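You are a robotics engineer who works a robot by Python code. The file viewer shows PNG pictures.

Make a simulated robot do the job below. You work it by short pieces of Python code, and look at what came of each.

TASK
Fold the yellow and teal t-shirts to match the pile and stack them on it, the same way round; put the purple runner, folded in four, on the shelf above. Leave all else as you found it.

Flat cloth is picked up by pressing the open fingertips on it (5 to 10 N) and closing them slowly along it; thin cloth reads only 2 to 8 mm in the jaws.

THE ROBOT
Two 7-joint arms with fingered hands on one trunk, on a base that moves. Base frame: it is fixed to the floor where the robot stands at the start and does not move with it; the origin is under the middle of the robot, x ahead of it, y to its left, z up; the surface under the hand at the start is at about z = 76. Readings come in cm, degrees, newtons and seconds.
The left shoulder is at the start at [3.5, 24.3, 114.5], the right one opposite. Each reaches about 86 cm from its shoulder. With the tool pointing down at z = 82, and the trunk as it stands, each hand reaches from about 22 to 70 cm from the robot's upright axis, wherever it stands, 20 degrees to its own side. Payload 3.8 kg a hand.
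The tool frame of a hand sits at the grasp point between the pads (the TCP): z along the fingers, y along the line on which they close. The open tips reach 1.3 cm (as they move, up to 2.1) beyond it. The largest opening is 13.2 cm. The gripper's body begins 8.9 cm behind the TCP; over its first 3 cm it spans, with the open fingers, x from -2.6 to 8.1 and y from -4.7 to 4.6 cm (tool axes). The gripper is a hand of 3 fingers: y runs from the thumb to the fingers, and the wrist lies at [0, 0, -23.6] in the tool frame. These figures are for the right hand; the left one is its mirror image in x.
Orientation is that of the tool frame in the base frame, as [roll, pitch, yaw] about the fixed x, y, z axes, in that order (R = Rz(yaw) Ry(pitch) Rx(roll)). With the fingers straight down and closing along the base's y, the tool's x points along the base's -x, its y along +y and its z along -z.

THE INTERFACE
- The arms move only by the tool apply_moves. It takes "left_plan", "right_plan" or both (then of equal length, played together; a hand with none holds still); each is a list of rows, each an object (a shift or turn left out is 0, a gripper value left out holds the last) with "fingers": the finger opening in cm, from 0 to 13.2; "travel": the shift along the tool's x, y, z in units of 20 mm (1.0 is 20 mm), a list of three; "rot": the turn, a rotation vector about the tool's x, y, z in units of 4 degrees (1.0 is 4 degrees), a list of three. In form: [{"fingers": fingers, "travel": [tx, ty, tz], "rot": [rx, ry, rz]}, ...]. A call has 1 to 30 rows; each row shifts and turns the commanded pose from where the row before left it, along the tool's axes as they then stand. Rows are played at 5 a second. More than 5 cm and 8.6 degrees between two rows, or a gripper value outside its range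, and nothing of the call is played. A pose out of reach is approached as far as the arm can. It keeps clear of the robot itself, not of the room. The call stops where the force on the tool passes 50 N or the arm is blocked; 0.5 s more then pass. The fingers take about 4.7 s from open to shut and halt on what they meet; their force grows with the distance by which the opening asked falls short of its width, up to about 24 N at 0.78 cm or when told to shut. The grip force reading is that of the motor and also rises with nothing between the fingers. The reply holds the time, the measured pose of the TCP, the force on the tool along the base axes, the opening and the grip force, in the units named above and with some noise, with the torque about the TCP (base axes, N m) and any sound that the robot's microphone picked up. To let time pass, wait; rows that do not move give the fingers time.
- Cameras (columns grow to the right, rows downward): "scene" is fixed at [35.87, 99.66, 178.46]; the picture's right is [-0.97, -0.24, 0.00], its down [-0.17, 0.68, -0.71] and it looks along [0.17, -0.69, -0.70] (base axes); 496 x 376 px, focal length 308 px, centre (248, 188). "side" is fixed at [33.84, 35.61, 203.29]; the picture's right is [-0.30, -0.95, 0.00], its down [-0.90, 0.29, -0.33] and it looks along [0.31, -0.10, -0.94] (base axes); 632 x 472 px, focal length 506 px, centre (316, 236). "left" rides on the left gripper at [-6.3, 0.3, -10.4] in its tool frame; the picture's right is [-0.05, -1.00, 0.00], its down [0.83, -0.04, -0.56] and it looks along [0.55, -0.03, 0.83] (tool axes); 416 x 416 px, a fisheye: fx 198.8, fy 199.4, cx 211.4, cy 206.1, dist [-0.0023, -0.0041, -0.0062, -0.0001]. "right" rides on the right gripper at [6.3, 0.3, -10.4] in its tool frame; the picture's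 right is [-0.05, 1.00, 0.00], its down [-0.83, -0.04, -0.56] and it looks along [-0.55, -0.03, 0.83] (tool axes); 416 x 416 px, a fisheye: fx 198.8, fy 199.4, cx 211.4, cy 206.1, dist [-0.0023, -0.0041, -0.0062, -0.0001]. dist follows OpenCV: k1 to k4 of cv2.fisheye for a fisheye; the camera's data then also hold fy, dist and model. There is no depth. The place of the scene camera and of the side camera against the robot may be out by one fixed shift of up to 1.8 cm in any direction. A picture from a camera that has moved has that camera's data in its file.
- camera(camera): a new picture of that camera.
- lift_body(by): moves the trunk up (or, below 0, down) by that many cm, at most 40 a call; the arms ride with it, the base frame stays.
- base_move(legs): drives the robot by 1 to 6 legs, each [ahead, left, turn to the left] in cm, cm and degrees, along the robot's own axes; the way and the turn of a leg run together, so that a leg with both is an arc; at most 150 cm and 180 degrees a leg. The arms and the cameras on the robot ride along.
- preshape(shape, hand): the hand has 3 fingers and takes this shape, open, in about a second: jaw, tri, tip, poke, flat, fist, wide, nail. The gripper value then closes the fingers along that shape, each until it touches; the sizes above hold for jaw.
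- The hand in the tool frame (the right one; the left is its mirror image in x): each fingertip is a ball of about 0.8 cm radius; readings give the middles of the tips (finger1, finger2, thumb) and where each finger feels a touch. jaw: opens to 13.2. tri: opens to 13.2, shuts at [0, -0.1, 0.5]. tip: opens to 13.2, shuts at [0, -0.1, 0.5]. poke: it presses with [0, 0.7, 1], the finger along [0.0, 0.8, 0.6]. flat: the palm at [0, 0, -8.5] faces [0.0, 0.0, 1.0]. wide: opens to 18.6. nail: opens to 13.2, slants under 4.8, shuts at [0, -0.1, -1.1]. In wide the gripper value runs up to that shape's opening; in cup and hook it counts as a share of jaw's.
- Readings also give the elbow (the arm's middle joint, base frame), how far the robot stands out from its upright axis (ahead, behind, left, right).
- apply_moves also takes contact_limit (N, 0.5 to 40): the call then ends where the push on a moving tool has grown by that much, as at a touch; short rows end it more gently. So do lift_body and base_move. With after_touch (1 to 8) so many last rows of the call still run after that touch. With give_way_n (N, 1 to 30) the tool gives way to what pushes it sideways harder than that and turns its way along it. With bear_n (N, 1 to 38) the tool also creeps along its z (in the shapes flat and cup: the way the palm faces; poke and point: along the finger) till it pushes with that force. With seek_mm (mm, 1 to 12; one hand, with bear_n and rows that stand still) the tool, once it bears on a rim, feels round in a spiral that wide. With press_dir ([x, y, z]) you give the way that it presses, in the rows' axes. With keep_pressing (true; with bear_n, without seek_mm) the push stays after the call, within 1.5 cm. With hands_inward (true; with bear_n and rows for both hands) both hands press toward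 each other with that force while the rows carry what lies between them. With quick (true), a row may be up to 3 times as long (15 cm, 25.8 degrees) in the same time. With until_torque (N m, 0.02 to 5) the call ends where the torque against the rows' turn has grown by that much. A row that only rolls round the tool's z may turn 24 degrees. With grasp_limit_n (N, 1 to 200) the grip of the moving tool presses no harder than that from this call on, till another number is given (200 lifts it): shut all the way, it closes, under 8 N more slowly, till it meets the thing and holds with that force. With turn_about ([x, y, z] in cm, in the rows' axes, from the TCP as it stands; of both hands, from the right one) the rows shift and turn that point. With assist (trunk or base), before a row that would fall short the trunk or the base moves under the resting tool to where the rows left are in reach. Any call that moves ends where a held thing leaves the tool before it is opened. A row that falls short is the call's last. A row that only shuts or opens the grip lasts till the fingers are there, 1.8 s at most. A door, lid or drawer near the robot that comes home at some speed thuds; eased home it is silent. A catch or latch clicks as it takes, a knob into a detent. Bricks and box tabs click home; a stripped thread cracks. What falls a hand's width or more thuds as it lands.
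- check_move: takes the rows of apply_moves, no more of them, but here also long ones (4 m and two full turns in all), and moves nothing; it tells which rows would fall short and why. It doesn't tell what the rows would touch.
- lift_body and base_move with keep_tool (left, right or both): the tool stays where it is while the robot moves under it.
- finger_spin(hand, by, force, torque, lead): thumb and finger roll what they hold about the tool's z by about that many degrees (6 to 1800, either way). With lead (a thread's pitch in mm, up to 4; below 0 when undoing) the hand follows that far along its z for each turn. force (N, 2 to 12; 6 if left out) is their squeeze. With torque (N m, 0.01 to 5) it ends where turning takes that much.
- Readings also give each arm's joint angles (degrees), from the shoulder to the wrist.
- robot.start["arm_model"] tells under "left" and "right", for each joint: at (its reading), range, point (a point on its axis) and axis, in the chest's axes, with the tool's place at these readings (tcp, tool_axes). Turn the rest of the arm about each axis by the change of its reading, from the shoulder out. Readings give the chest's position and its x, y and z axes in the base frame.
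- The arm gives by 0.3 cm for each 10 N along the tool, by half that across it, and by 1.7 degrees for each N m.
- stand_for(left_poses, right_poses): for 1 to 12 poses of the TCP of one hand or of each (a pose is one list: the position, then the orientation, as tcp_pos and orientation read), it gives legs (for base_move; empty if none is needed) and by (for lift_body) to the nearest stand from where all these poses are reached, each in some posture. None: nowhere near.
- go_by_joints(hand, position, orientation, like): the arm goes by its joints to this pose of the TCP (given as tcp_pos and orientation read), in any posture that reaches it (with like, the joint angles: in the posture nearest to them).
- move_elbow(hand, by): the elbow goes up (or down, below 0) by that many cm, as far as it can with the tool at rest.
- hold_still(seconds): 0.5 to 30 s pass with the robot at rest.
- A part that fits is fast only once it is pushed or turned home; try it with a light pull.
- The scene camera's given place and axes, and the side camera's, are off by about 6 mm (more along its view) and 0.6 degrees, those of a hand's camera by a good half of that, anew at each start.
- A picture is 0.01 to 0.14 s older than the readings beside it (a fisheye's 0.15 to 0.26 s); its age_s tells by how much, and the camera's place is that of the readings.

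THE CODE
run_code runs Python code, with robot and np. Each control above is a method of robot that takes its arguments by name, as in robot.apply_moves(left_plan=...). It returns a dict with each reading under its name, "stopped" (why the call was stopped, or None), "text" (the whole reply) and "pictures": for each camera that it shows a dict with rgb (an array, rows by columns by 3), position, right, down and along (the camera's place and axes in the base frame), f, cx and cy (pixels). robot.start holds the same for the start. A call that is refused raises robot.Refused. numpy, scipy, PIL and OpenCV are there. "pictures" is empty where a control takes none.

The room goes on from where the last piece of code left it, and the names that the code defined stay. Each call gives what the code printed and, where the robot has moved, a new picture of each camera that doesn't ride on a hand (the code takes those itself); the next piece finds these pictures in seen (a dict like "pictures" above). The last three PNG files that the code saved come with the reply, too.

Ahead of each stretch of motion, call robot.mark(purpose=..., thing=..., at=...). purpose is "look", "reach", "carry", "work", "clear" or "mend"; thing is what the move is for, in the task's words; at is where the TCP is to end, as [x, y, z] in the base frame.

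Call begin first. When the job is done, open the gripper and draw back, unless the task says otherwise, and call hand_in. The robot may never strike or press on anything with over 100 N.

Request:
begin()

```text
The code runs in /workdir/runs/start0.
time_s: 0.0
left_tcp_pos: [38.1, 48.25, 98.5]
left_orientation: [180.0, -0.2, 179.5]
left_wrist_force: [0.0, 0.0, 0.0]
left_wrist_torque: [0.0, 0.0, 0.0]
left_finger_gap: 13.18
left_gripper_force: 0.0
left_shape: jaw
left_fingertips: [[-1.24, 7.4, 0.48], [1.2, 7.35, 0.47], [0.03, -7.52, 0.45]]
left_joint angles: [14.9, 105.1, 3.0, 104.2, -75.7, 87.9, -71.7]
left_elbow: [9.11, 55.1, 122.61]
right_tcp_pos: [37.1, 3.82, 114.02]
right_orientation: [179.6, 0.3, -179.9]
right_wrist_force: [0.0, 0.0, 0.0]
right_wrist_torque: [0.0, 0.0, 0.0]
right_finger_gap: 13.18
right_gripper_force: 0.0
right_shape: jaw
right_fingertips: [[1.23, 7.47, 0.53], [-1.18, 7.36, 0.45], [0.06, -7.51, 0.49]]
right_joint angles: [129.0, 37.7, -69.2, 95.0, 117.1, -98.0, -0.6]
right_elbow: [34.09, -25.59, 132.0]
trunk travel left (down, up): [-44.7, 3.5]
robot x, y, heading: [-0.09, 0.13, -0.0]
stands out: [47.0, 28.0, 62.0, 32.0]
chest position: [1.09, -0.01, 115.14]
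chest axes: [[0.9618, 0.0, -0.2739], [0.0, 1.0, 0.0], [0.2739, 0.0, 0.9618]]
at 0 s; pictures: scene, side
```

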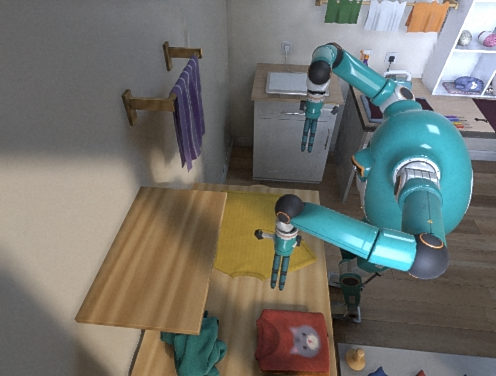

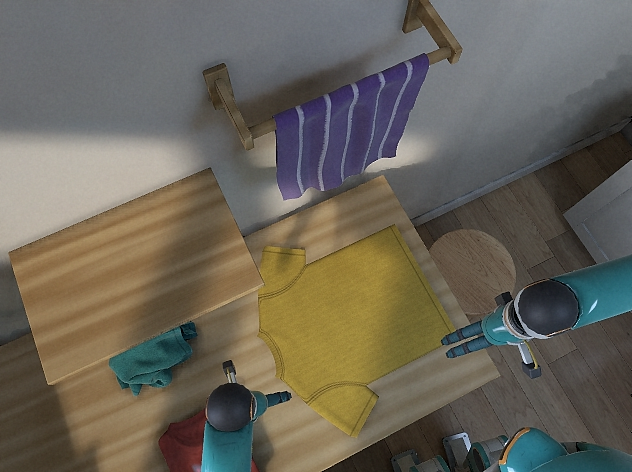

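```python
import cv2, numpy as np, json
from PIL import Image
print(robot.start.keys())
P=robot.start['pictures']
for k,v in P.items():
    print(k,{a:(b if a!='rgb' else b.shape) for a,b in v.items()})
def save(img,name,s=2):
    im=Image.fromarray(np.asarray(img).astype(np.uint8))
    im=im.resize((int(im.width*s),int(im.height*s)),Image.LANCZOS); im.save(name)
save(P['scene']['rgb'],'scene.png',3)
save(P['side']['rgb'],'side.png',2.5)
l=robot.camera(camera='left'); r=robot.camera(camera='right')
print(l['text'])
L0=l['pictures']['left'];R0=r['pictures']['right']
save(np.hstack([L0['rgb'],R0['rgb']]),'hands.png',2)
print({a:(b if a!='rgb' else b.shape) for a,b in L0.items()})
print(robot.start['arm_model'])
```

```text
dict_keys(['stopped', 'text', 'time_s', 'left_tcp_pos', 'left_orientation', 'left_wrist_force', 'left_wrist_torque', 'left_finger_gap', 'left_gripper_force', 'left_shape', 'left_fingertips', 'left_joint angles', 'left_elbow', 'right_tcp_pos', 'right_orientation', 'right_wrist_force', 'right_wrist_torque', 'right_finger_gap', 'right_gripper_force', 'right_shape', 'right_fingertips', 'right_joint angles', 'right_elbow', 'trunk travel left (down, up)', 'robot x, y, heading', 'stands out', 'chest position', 'chest axes', 'pictures', 'arm_model'])
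scene {'position': array([ 35.87,  99.66, 178.46]), 'right': array([-0.9699, -0.2433,  0.    ]), 'down': array([-0.1701,  0.6781, -0.715 ]), 'along': array([ 0.174 , -0.6935, -0.6992]), 'f': 308.2, 'cx': 248.0, 'cy': 188.0, 'age_s': 0.027, 'rgb': (376, 496, 3)}
right {'position': array([ 30.68,   4.1 , 124.34]), 'right': array([0.0498, 0.9988, 0.0067]), 'down': array([ 0.8278, -0.045 ,  0.5593]), 'along': array([ 0.5589, -0.0224, -0.829 ]), 'f': 198.8, 'cx': 211.4, 'cy': 206.1, 'fy': 199.4, 'dist': array([-0.0023, -0.0041, -0.0062, -0.0001]), 'model': 'fisheye', 'age_s': 0.174, 'rgb': (416, 416, 3)}
left {'position': array([ 44.44,  48.6 , 108.85]), 'right': array([ 4.280e-02, -9.991e-01, -9.000e-04]), 'down': array([-0.8291, -0.036 ,  0.5581]), 'along': array([-0.5576, -0.0232, -0.8298]), 'f': 198.8, 'cx': 211.4, 'cy': 206.1, 'fy': 199.4, 'dist': array([-0.0023, -0.0041, -0.0062, -0.0001]), 'model': 'fisheye', 'age_s': 0.246, 'rgb': (416, 416, 3)}
side {'position': array([ 33.84,  35.61, 203.29]), 'right': array([-0.3021, -0.9533,  0.    ]), 'down': array([-0.9007,  0.2854, -0.3275]), 'along': array([ 0.3122, -0.0989, -0.9449]), 'f': 506.1, 'cx': 316.0, 'cy': 236.0, 'age_s': 0.046, 'rgb': (472, 632, 3)}
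taken
{'position': array([ 44.44,  48.6 , 108.85]), 'right': array([ 4.280e-02, -9.991e-01, -9.000e-04]), 'down': array([-0.8291, -0.036 ,  0.5581]), 'along': array([-0.5576, -0.0232, -0.8298]), 'f': 198.8, 'cx': 211.4, 'cy': 206.1, 'fy': 199.4, 'dist': array([-0.0023, -0.0041, -0.0062, -0.0001]), 'model': 'fisheye', 'age_s': 0.246, 'rgb': (416, 416, 3)}
{'left': {'at': [14.89, 105.09, 2.97, 104.17, -75.68, 87.9, -71.7], 'range': [[-66.0, 170.0], [-23.0, 147.0], [-147.0, 147.0], [2.0, 144.0], [-164.0, 164.0], [-115.0, 115.0], [-172.0, 172.0]], 'point': [[2.0, 17.39, 0.0], [2.52, 24.27, 0.07], [2.62, 33.61, 2.59], [5.64, 55.12, 9.36], [15.13, 54.76, 12.43], [33.76, 48.24, 16.89], [35.24, 48.24, 11.59]], 'axis': [[0.0, -0.9553, -0.2955], [0.9664, -0.0759, 0.2454], [-0.0094, -0.9652, -0.2615], [0.3064, 0.2461, -0.9195], [-0.9206, 0.3223, -0.2205], [0.3103, 0.9466, 0.0878], [-0.2706, -0.0005, 0.9627]], 'slides': [False, False, False, False, False, False, False], 'tcp': [40.15, 48.25, -5.86], 'tool_axes': [[-0.9627, 0.009, -0.2706], [0.0085, 1.0, 0.003], [0.2706, 0.0005, -0.9627]]}, 'right': {'at': [128.98, 37.66, -69.24, 95.05, 117.14, -97.97, -0.58], 'range': [[-66.0, 170.0], [-23.0, 147.0], [-147.0, 147.0], [2.0, 144.0], [-164.0, 164.0], [-115.0, 115.0], [-172.0, 172.0]], 'point': [[2.0, -17.39, 0.0], [3.59, -23.31, 3.17], [10.63, -24.86, 9.62], [27.16, -25.57, 25.25], [29.0, -16.36, 28.62], [28.33, 3.66, 31.48], [29.86, 3.69, 26.2]], 'axis': [[0.0, -0.9553, 0.2955], [0.6291, -0.2297, -0.7426], [0.7283, -0.1599, 0.6664], [-0.6846, -0.1254, 0.7181], [-0.033, 0.9894, 0.1414], [0.9603, -0.0079, 0.2789], [0.279, 0.0063, -0.9603]], 'slides': [False, False, False, False, False, False, False], 'tcp': [34.92, 3.81, 8.78], 'tool_axes': [[-0.9603, -0.0023, -0.279], [-0.004, 1.0, 0.0054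], [0.279, 0.0063, -0.9603]]}}
at 0 s; pictures: scene.png, side.png, hands.png
```

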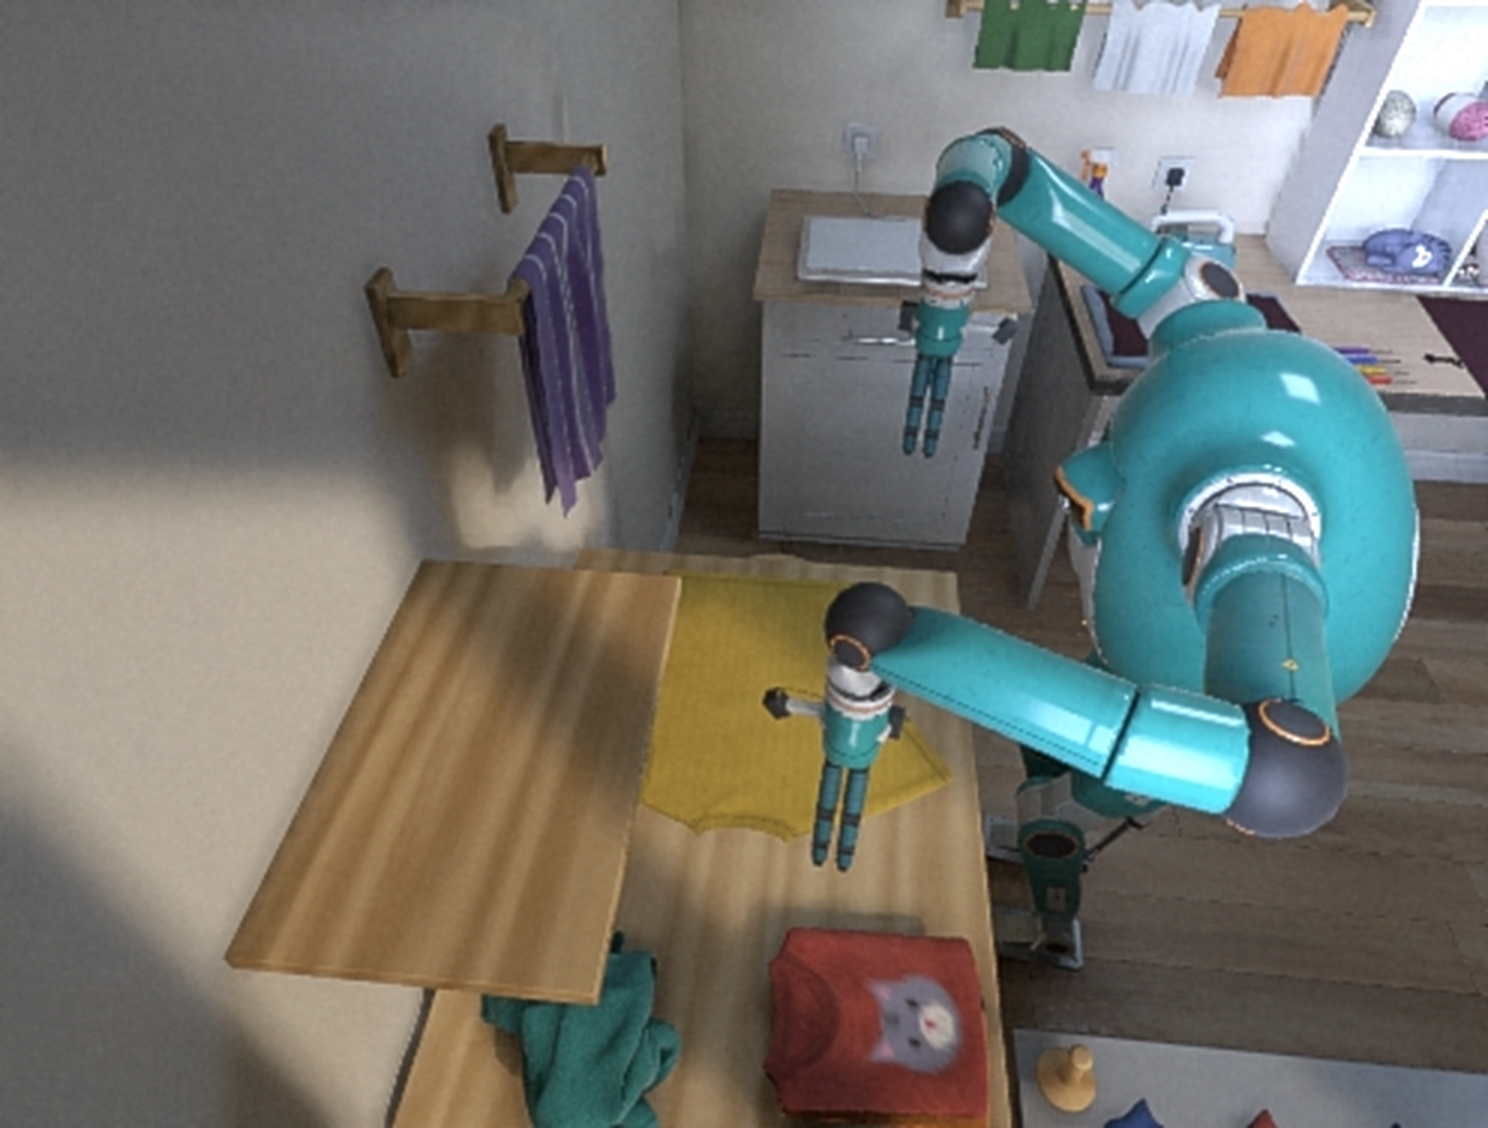

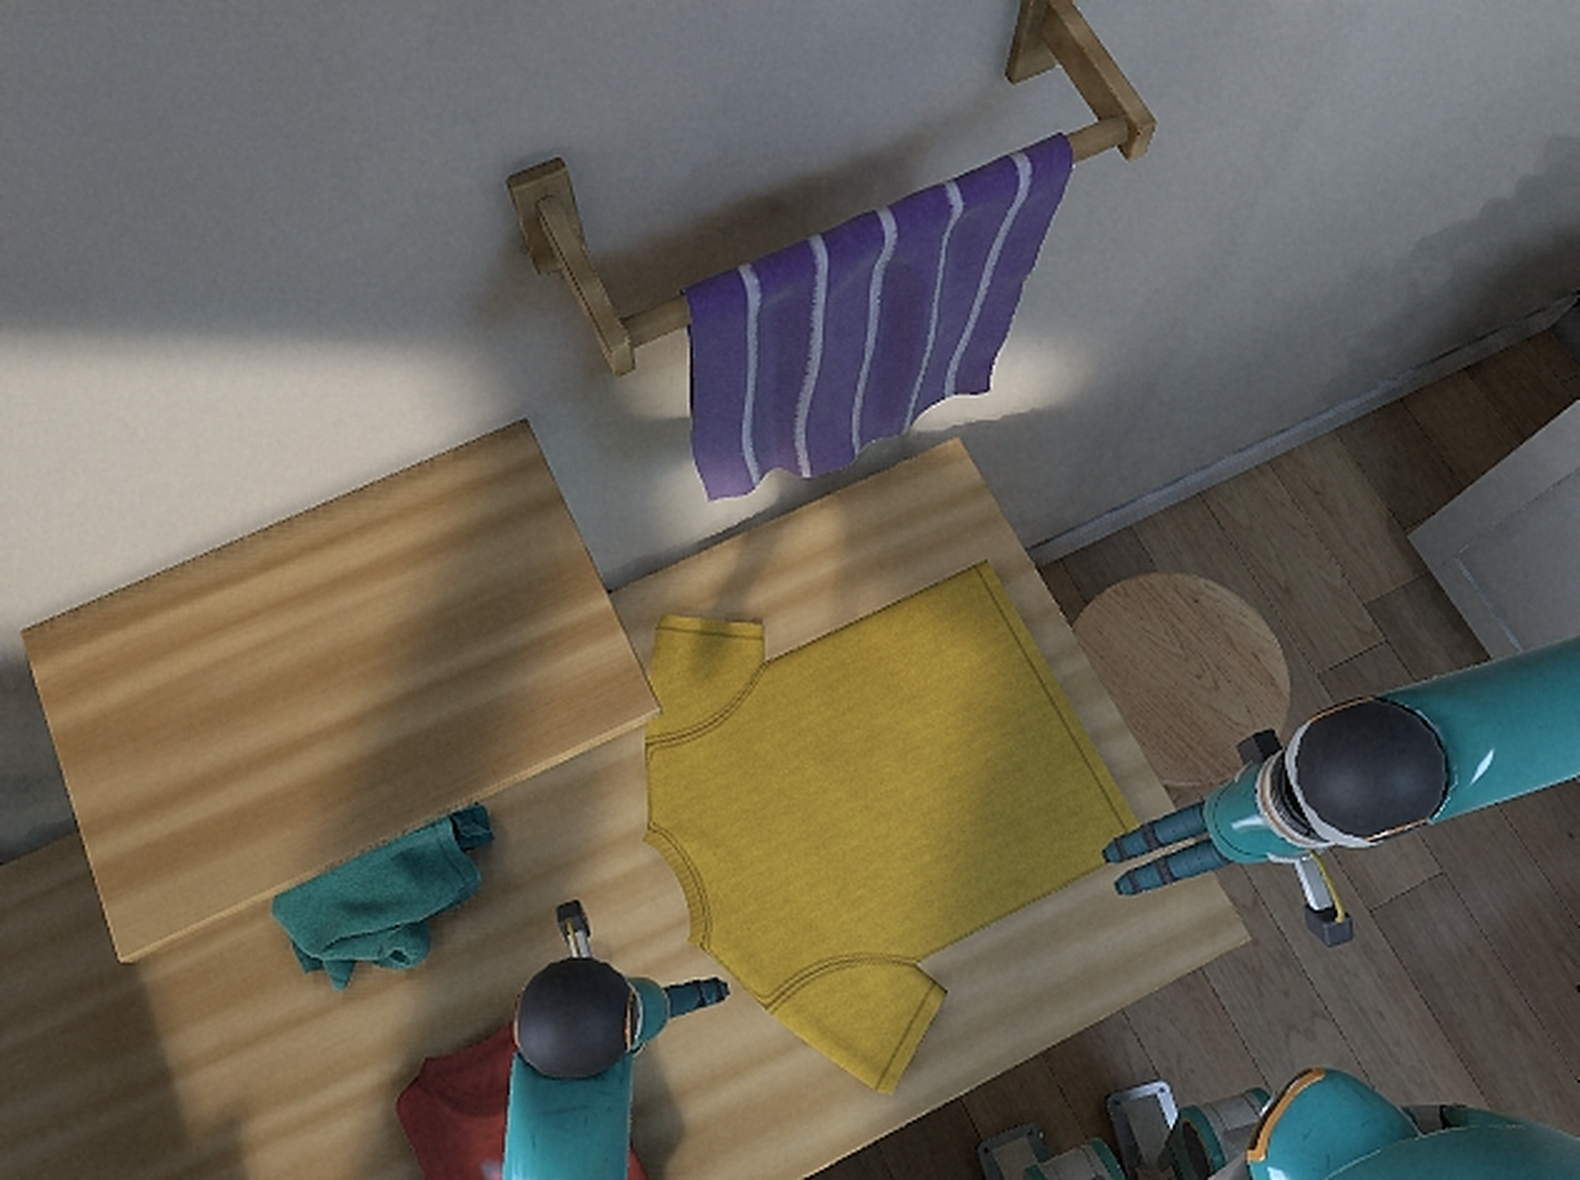

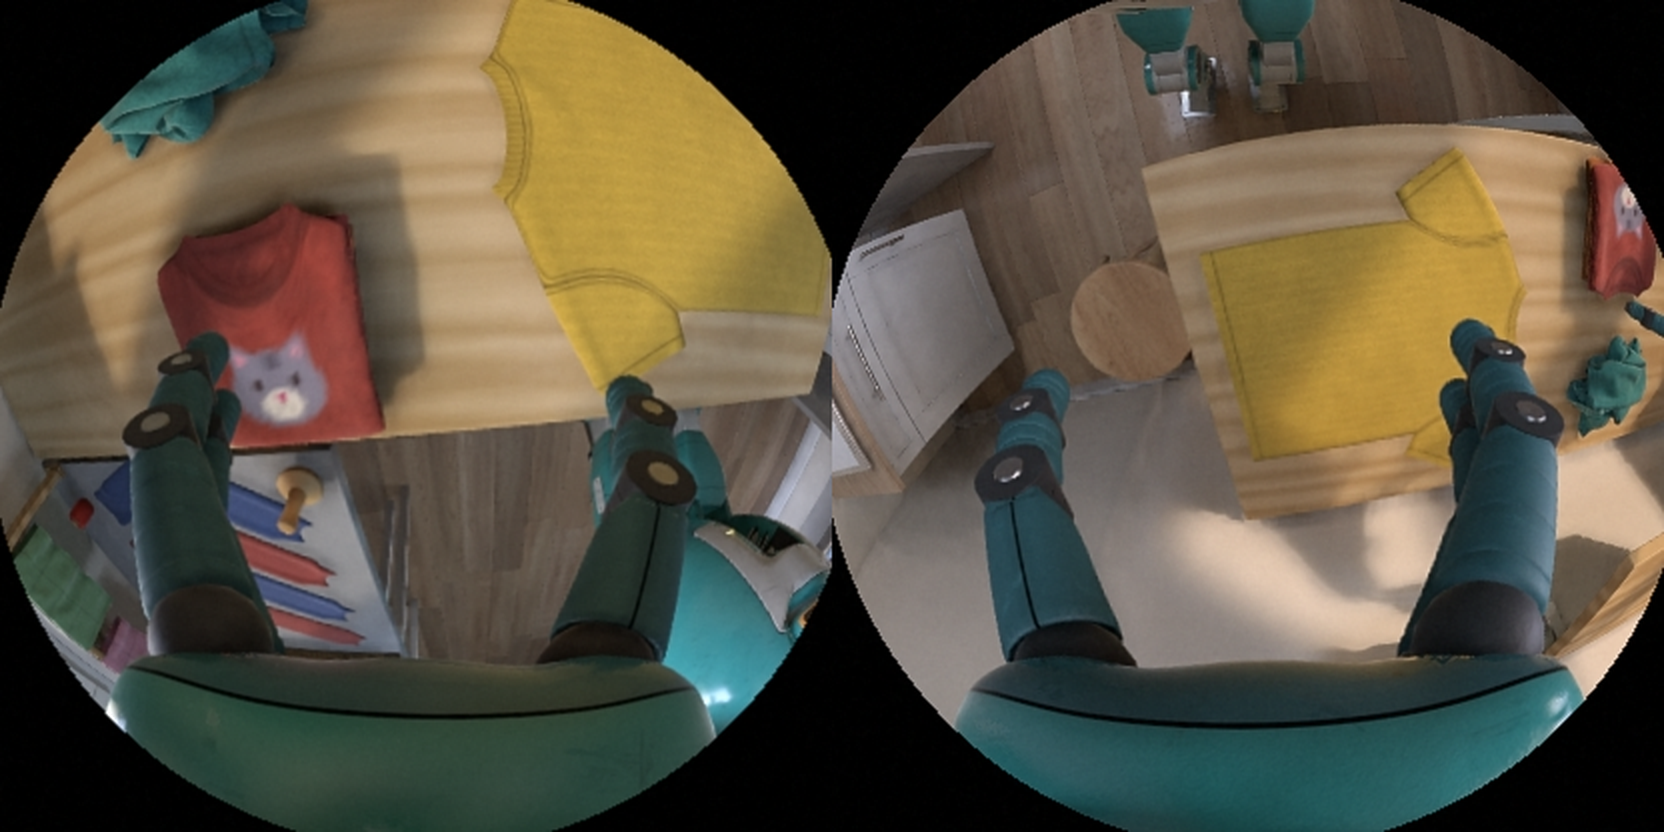

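```python
from scipy.spatial.transform import Rotation as Rot
def proj(c,X):
    X=np.asarray(X,float); d=X-c['position']
    x=d@c['right'];y=d@c['down'];z=d@c['along']
    if c.get('model')=='fisheye':
        r=np.hypot(x,y);th=np.arctan2(r,z);k=c['dist']
        td=th*(1+k[0]*th**2+k[1]*th**4+k[2]*th**6+k[3]*th**8)
        s=td/np.maximum(r,1e-9)
        u=c['cx']+c['f']*x*s;v=c['cy']+c['fy']*y*s
        bad=th>1.25
        return np.stack([np.where(bad,-99,u),np.where(bad,-99,v)],-1)
    return np.stack([c['cx']+c['f']*x/z,c['cy']+c['f']*y/z],-1)
def ray(c,u,v):
    if c.get('model')=='fisheye':
        a=(u-c['cx'])/c['f'];b=(v-c['cy'])/c['fy'];td=np.hypot(a,b);th=td;k=c['dist']
        for i in range(30): th=td/(1+k[0]*th**2+k[1]*th**4+k[2]*th**6+k[3]*th**8)
        d=np.sin(th)*(a*c['right']+b*c['down'])/max(td,1e-9)+np.cos(th)*c['along']
    else:
        d=(u-c['cx'])/c['f']*c['right']+(v-c['cy'])/c['f']*c['down']+c['along']
    return d/np.linalg.norm(d)
def hit(c,u,v,z=76):
    d=ray(c,u,v);t=(z-c['position'][2])/d[2];return c['position']+t*d
def tri(*obs):
    A=np.zeros((3,3));b=np.zeros(3)
    for c,u,v in obs:
        d=ray(c,u,v);M=np.eye(3)-np.outer(d,d);A+=M;b+=M@c['position']
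    X=np.linalg.solve(A,b)
    return X.round(1),[round(float(np.linalg.norm(np.cross(X-c['position'],ray(c,u,v)))),2) for c,u,v in obs]
def ortho(c,z=76,xr=(15,95),yr=(-15,105),s=10,grid=True):
    # picture: up = +x, left = +y
    xs=np.arange(xr[1],xr[0],-1/s);ys=np.arange(yr[1],yr[0],-1/s)
    Y,X=np.meshgrid(ys,xs);W=np.stack([X,Y,np.full_like(X,z)],-1)
    uv=proj(c,W).astype(np.float32)
    im=cv2.remap(np.ascontiguousarray(c['rgb']).astype(np.uint8),uv[...,0],uv[...,1],cv2.INTER_CUBIC)
    if grid:
        ov=im.copy()
        for x in range(int(np.ceil(xr[0]/5)*5),int(xr[1])+1,5):
            r=int(round((xr[1]-x)*s));cv2.line(ov,(0,r),(im.shape[1],r),(255,255,255) if x%10==0 else (150,150,150),1)
        for y in range(int(np.ceil(yr[0]/5)*5),int(yr[1])+1,5):
            q=int(round((yr[1]-y)*s));cv2.line(ov,(q,0),(q,im.shape[0]),(255,255,255) if y%10==0 else (150,150,150),1)
        im=cv2.addWeighted(ov,0.3,im,0.7,0)
        for x in range(int(np.ceil(xr[0]/10)*10),int(xr[1])+1,10):
            cv2.putText(im,str(x),(2,int((xr[1]-x)*s)+4),0,0.5,(255,255,255),1)
        for y in range(int(np.ceil(yr[0]/10)*10),int(yr[1])+1,10):
            cv2.putText(im,str(y),(int((yr[1]-y)*s)-10,14),0,0.5,(255,255,255),1)
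    return im
S0=P['side'];C0=P['scene']
save(ortho(S0,s=12),'a.png',1);save(ortho(C0,s=12),'b.png',1)
save(np.hstack([ortho(L0,xr=(15,85),yr=(10,85)),ortho(R0,xr=(15,85),yr=(-15,60))]),'c.png',1)
print('shelf near right',tri((S0,660/2.5,712/2.5),(C0,681/3,577/3)))
print('shelf far right',tri((S0,526/2.5,419/2.5),(C0,421/3,561/3)))
print('shelf near left',tri((S0,120/2.5,958/2.5),(C0,599/3,992/3)))
print('shelf far left',tri((S0,22/2.5,633/2.5),(C0,226/3,958/3)))
print('table near right',tri((S0,1250/2.5,940/2.5),(C0,955/3,573/3),(R0,(1143-832)/2,170/2)))
print('table far right',tri((S0,958/2.5,437/2.5),(C0,581/3,549/3),(R0,(1246-832)/2,520/2)))
print('sleeve',tri((S0,890/2.5,1094/2.5),(C0,951/3,778/3),(R0,(1461-832)/2,148/2)))
print('runner top L',tri((S0,684/2.5,291/2.5),(C0,515/3,272/3)))
print('runner top R',tri((S0,1062/2.5,133/2.5),(C0,582/3,167/3)))
print('runner bot L',tri((S0,710/2.5,500/2.5),(C0,566/3,516/3)))
print('runner bot R',tri((S0,989/2.5,391/2.5),(C0,614/3,400/3)))
```

```text
shelf near right (array([ 57.7,  38.1, 113. ]), [0.13, 0.13])
shelf far right (array([ 84.2,  41.9, 112.4]), [0.23, 0.23])
shelf near left (array([ 51.8,  78. , 113.1]), [0.24, 0.24])
shelf far left (array([ 78. ,  82.1, 112.6]), [0.1, 0.1])
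table near right (array([28.4, -9.3, 75. ]), [0.62, 0.28, 0.45])
table far right (array([88.2, -0.5, 74.8]), [0.8, 0.41, 0.46])
sleeve (array([25.7, 29.3, 76.5]), [0.88, 0.65, 0.55])
runner top L (array([ 74.7,  29.2, 139.1]), [0.09, 0.09])
runner top R (array([ 78.5,   3.8, 138.6]), [0.16, 0.16])
runner bot L (array([ 73.7,  29.7, 110.5]), [0.07, 0.07])
runner bot R (array([ 77.2,   4.4, 108.5]), [0.24, 0.24])
at 0 s; pictures: a.png, b.png, c.png
```

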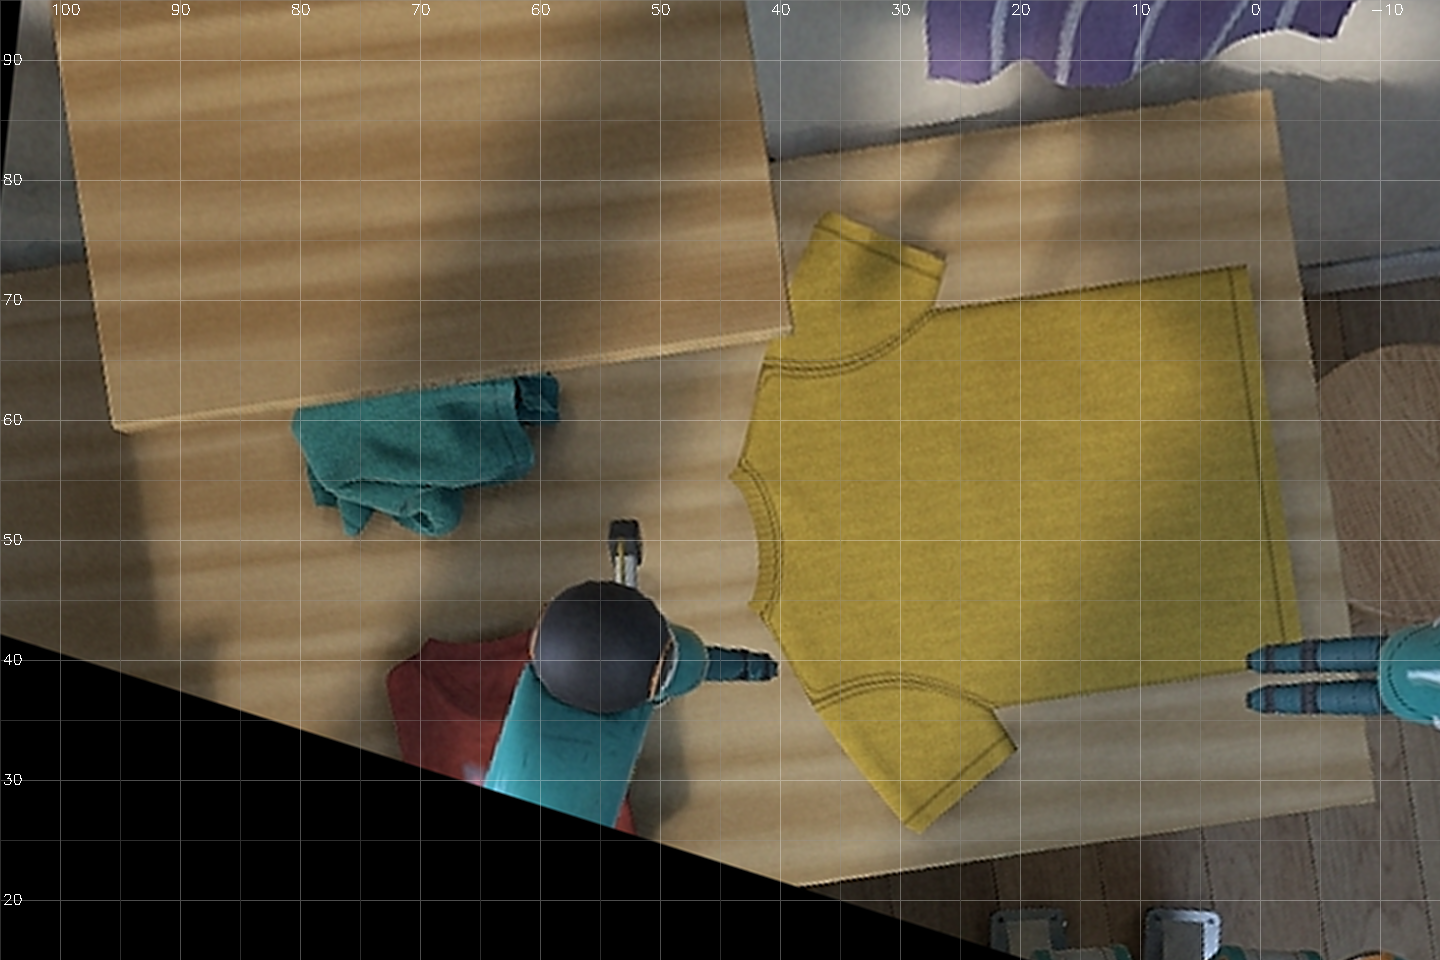

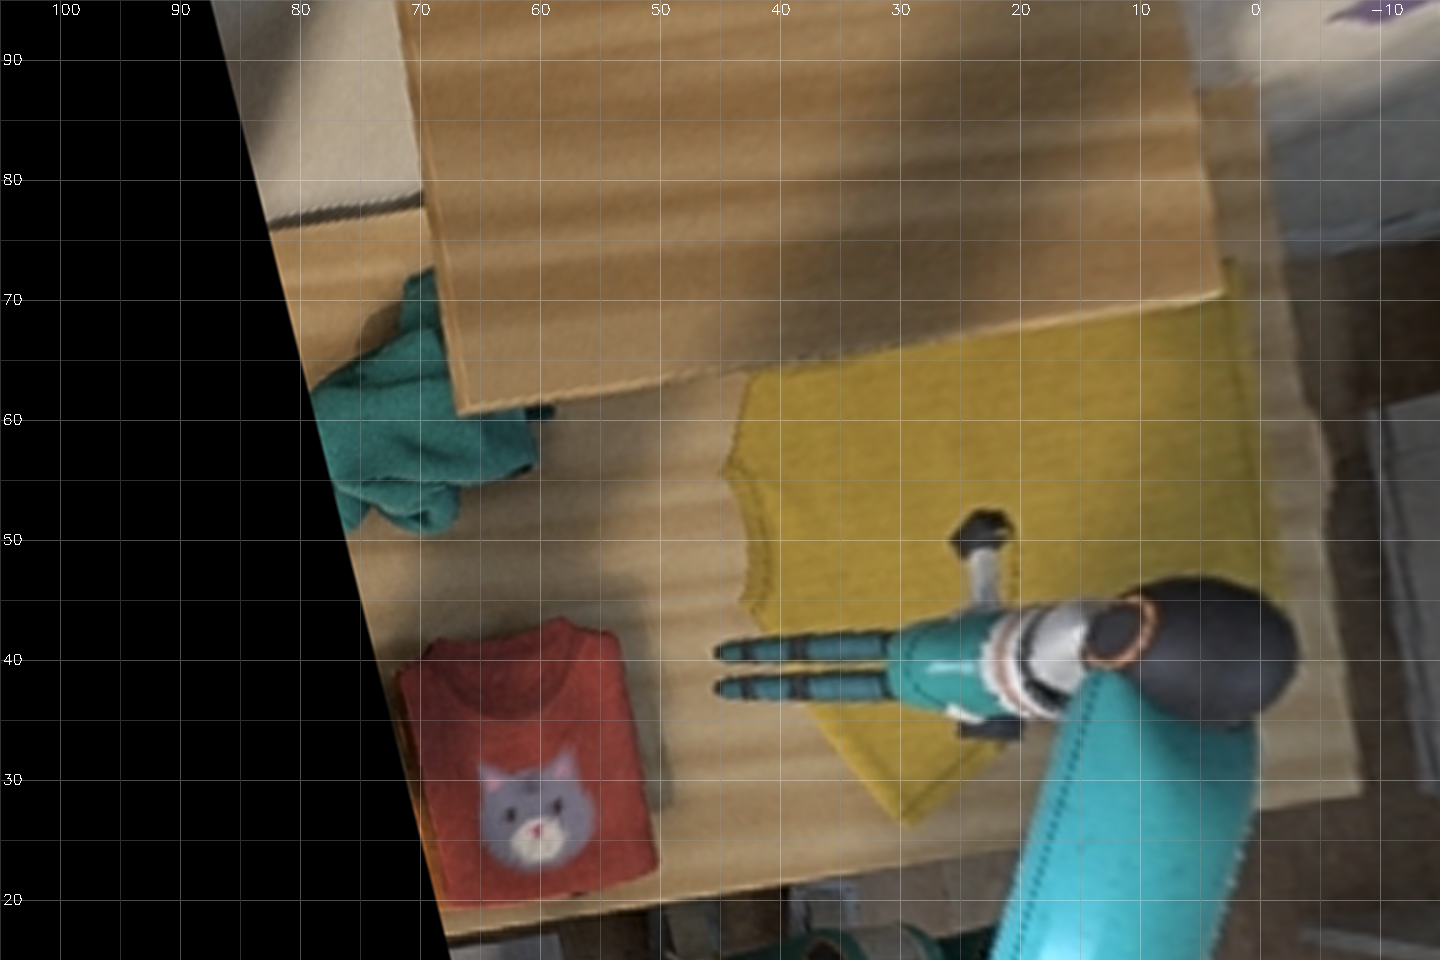

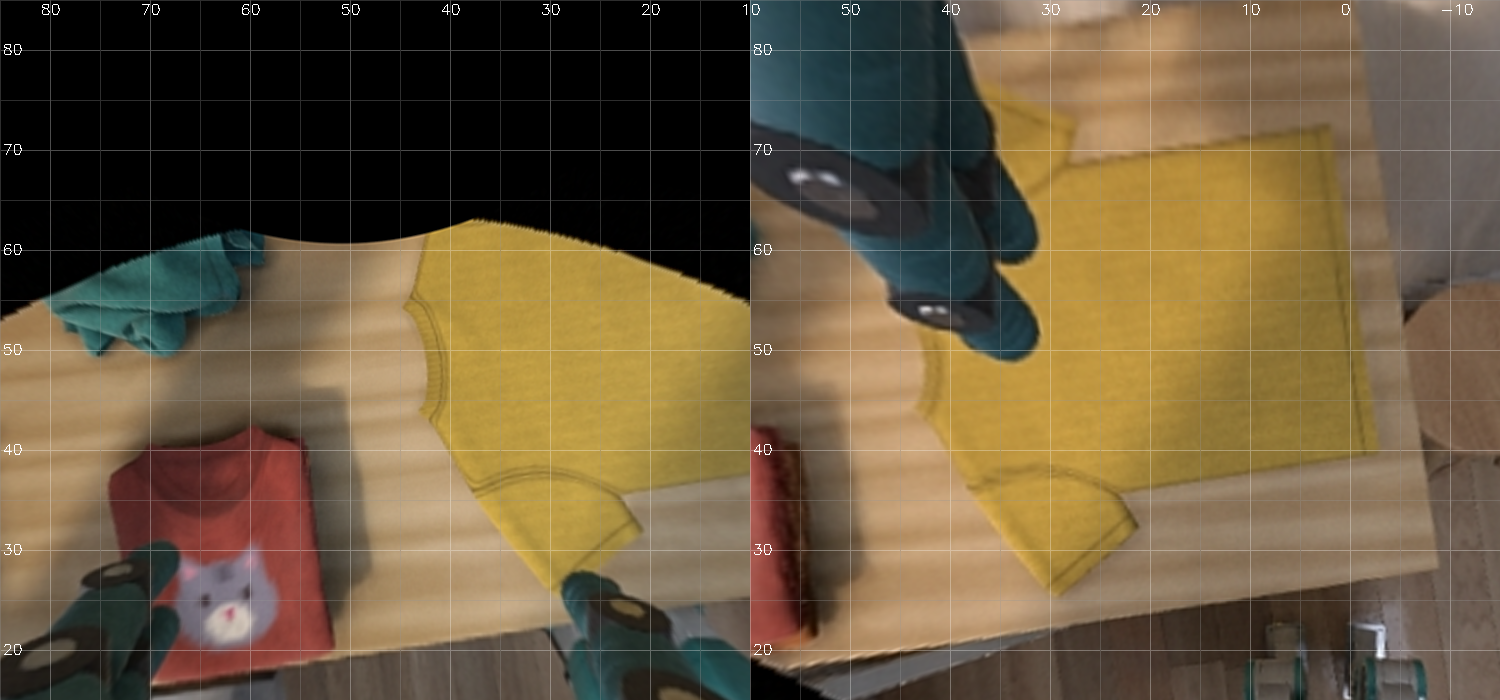

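```python
def crop(c,u0,v0,u1,v1,s,gain=1.0):
    im=np.asarray(c['rgb'] if isinstance(c,dict) else c)[v0:v1,u0:u1].astype(np.float32)*gain
    return cv2.resize(np.clip(im,0,255).astype(np.uint8),None,fx=s,fy=s,interpolation=cv2.INTER_CUBIC)
def avgpic(cam,n=4):
    ps=[robot.camera(camera=cam)['pictures'][cam] for i in range(n)]
    c=dict(ps[-1]);c['rgb']=np.mean([p['rgb'].astype(np.float32) for p in ps],0).round().astype(np.uint8);return c
C1=avgpic('scene',6);S1=avgpic('side',6);L1=avgpic('left',4);R1=avgpic('right',4)
save(crop(C1,150,290,350,376,8,1.4),'a.png',1)
save(np.hstack([crop(L1,40,0,230,240,5,1.3),crop(R1,360,60,416,240,5*240/180,1.3)]),'b.png',1)
save(crop(S1,90,300,270,472,7,1.5),'c.png',1)
```

```text
at 0 s; pictures: a.png, b.png, c.png
```

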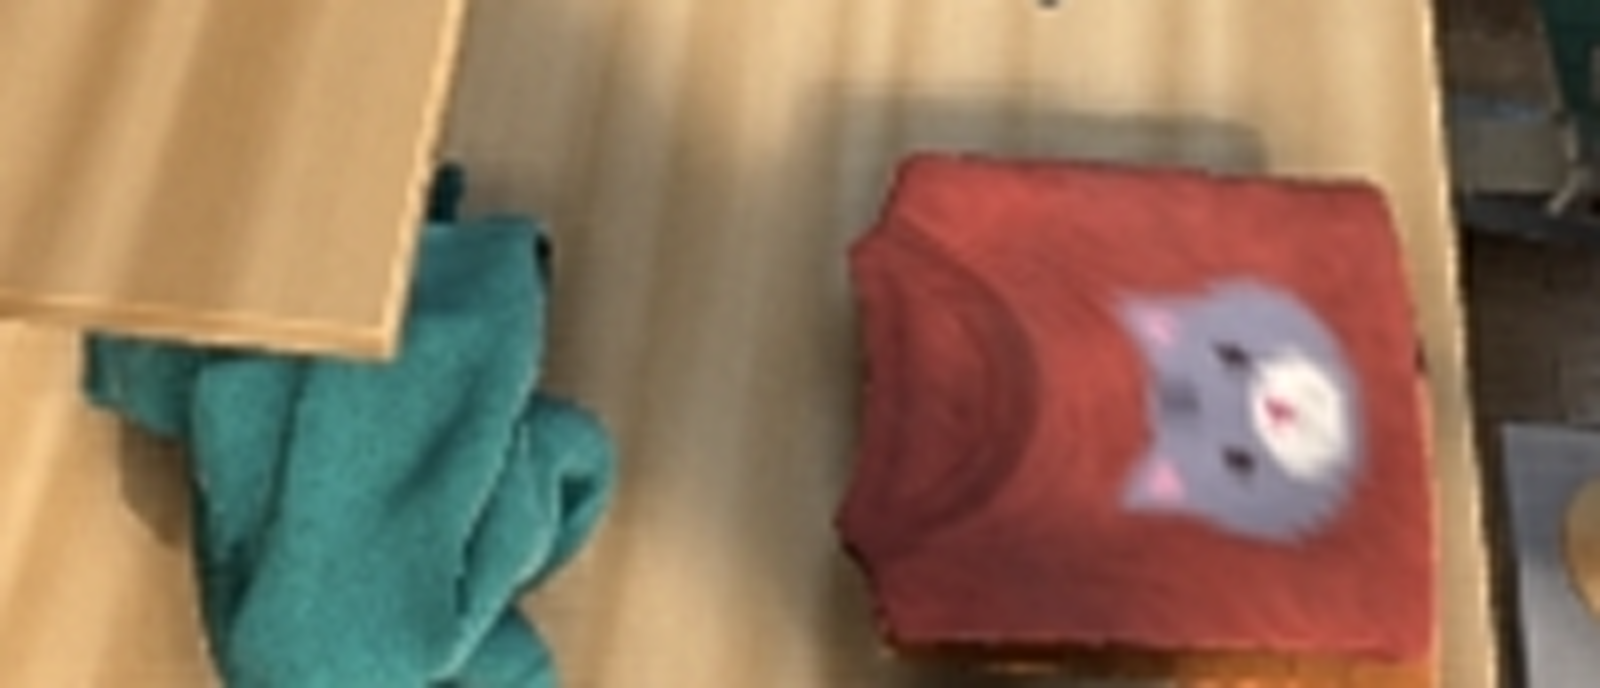

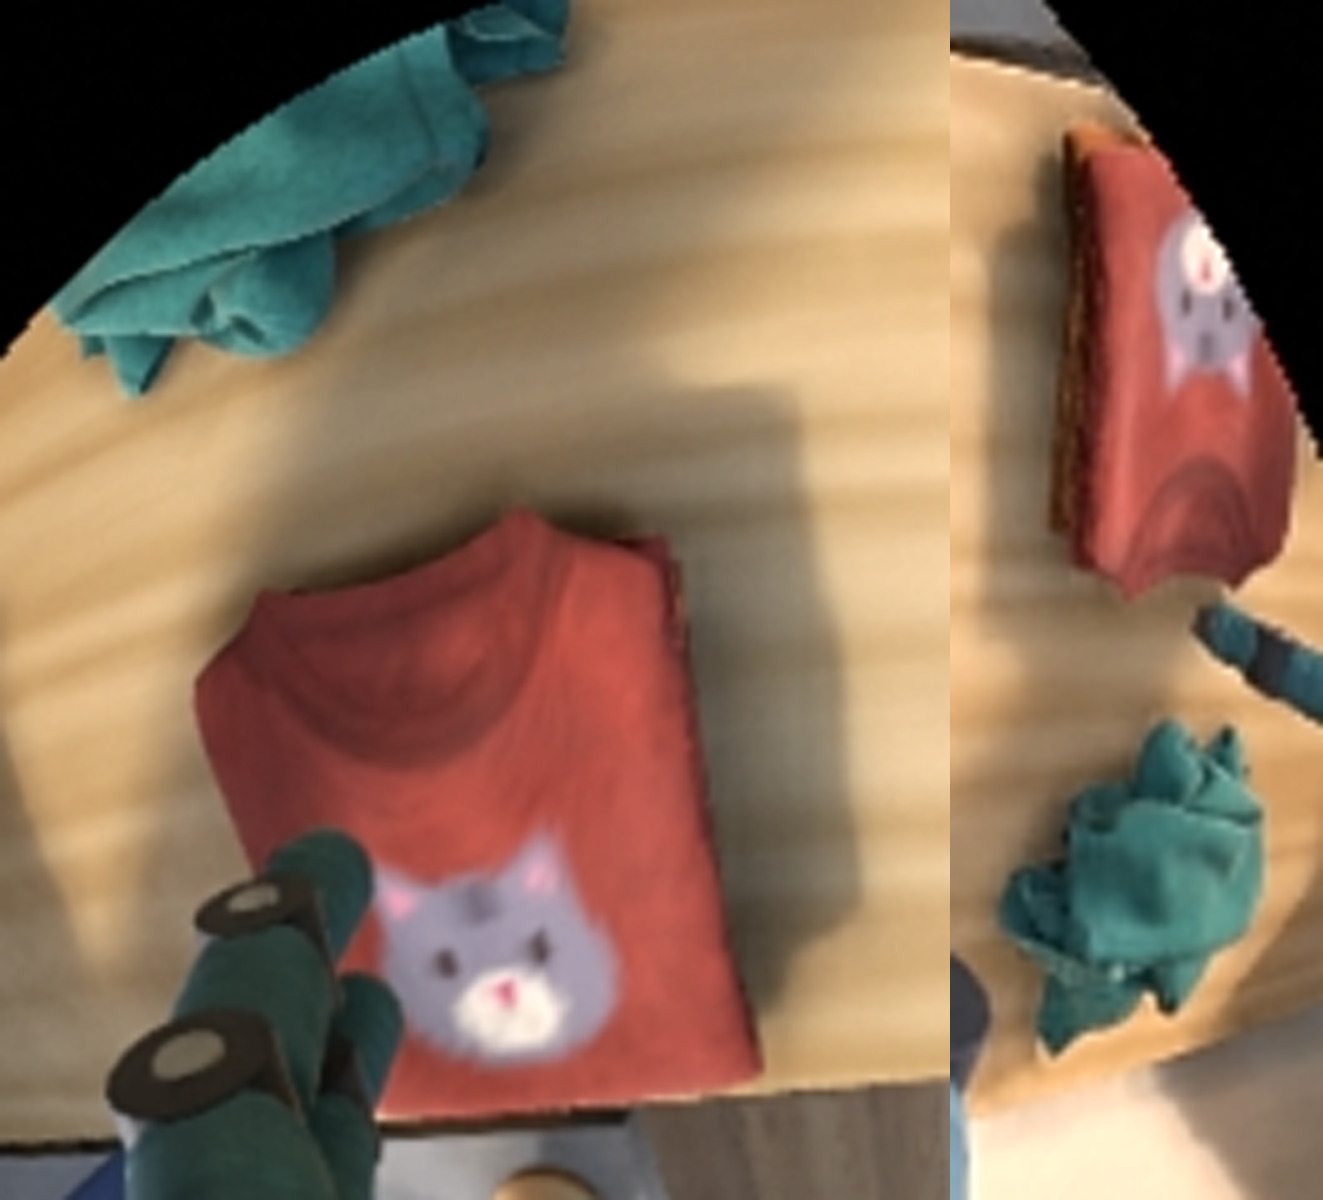

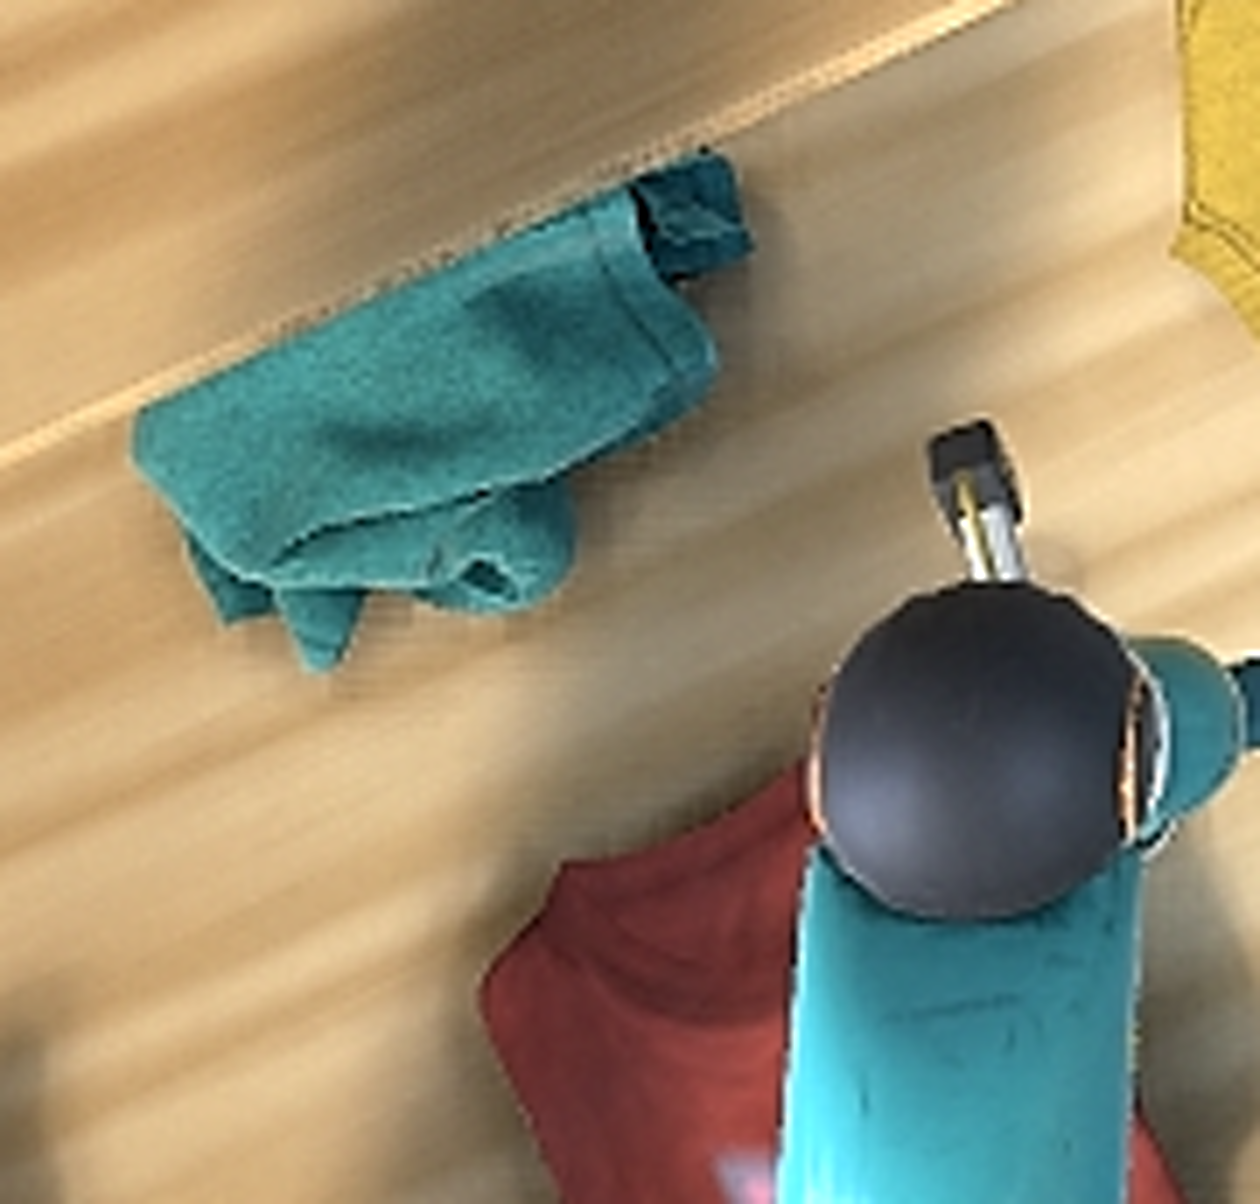

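```python
print('red collar R',tri((L1,144,101.6),(C1,256.3,321.9)))
print('red collar L',tri((L1,40+262/5,593/5),(C1,150+838/8,290+525/8),(S1,90+565/7,300+863/7)))
print('red near R',tri((L1,192,214.4),(C1,150+1380/8,290+187/8)))
print('red far L',tri((L1,40+195/5,690/5),(C1,150+885/8,290+635/8),(S1,90+478/7,300+990/7)))
print('red far R',tri((L1,40+655/5,560/5),(C1,150+905/8,290+160/8)))
print('nose',tri((L1,40+506/5,993/5),(C1,150+1280/8,290+410/8),(R1,360+(1208-950)/6.667,60+270/6.667)))
for z in (79,80,81):print(z,hit(C1,150+1428/8,290+655/8,z).round(1),hit(C1,150+1380/8,290+187/8,z).round(1))
print('chest front',tri((S0,1310/2.5,1070/2.5),(C0,1058/3,475/3)))
def hity(c,u,v,y):
    d=ray(c,u,v);t=(y-c['position'][1])/d[1];return (c['position']+t*d).round(1)
for nm,(u,v) in dict(knee=(1018,843),thigh=(1018,790),hip=(1025,750),toe=(1000,950),belly=(1085,620)).items():
    print(nm,[hity(C0,u/3,v/3,y) for y in (0,8,15)])
save(crop(C1,310,130,496,340,5,1.6),'a.png',1)
save(crop(S1,380,400,632,472,6,1.8),'b.png',1)
save(np.hstack([crop(R1,100,0,300,100,4,1.6),crop(L1,280,170,416,400,400/230,1.6)[:400]]),'c.png',1)
```

```text
red collar R (array([42.9, 59.1, 77.6]), [0.37, 0.37])
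red collar L (array([41.2, 68.9, 77.7]), [0.57, 0.3, 0.41])
red near R (array([22.6, 51.5, 79. ]), [0.31, 0.31])
red far L (array([38.4, 72.2, 78.3]), [0.78, 0.62, 0.25])
red far R (array([41.3, 54.8, 78. ]), [0.64, 0.64])
nose (array([25.7, 61.2, 79.3]), [0.56, 0.42, 0.43])
79 [19.9 68.5 79. ] [22.8 51.8 79. ]
80 [20.1 68.8 80. ] [23.  52.3 80. ]
81 [20.2 69.1 81. ] [23.1 52.8 81. ]
chest front (array([ 19.5,   0. , 103.8]), [0.07, 0.07])
knee [array([ 6.6,  0. , 15.9]), array([ 9.,  8., 29.]), array([11. , 15. , 40.4])]
thigh [array([10.1,  0. , 33.3]), array([12.2,  8. , 44.9]), array([14. , 15. , 55.1])]
hip [array([11.4,  0. , 45.3]), array([13.4,  8. , 56. ]), array([15.1, 15. , 65.4])]
toe [array([  1.3,   0. , -29.7]), array([  4.1,   8. , -12.9]), array([ 6.5, 15. ,  1.7])]
belly [array([ 9.8,  0. , 78.8]), array([11.9,  8. , 86.8]), array([13.7, 15. , 93.8])]
at 0 s; pictures: a.png, b.png, c.png
```

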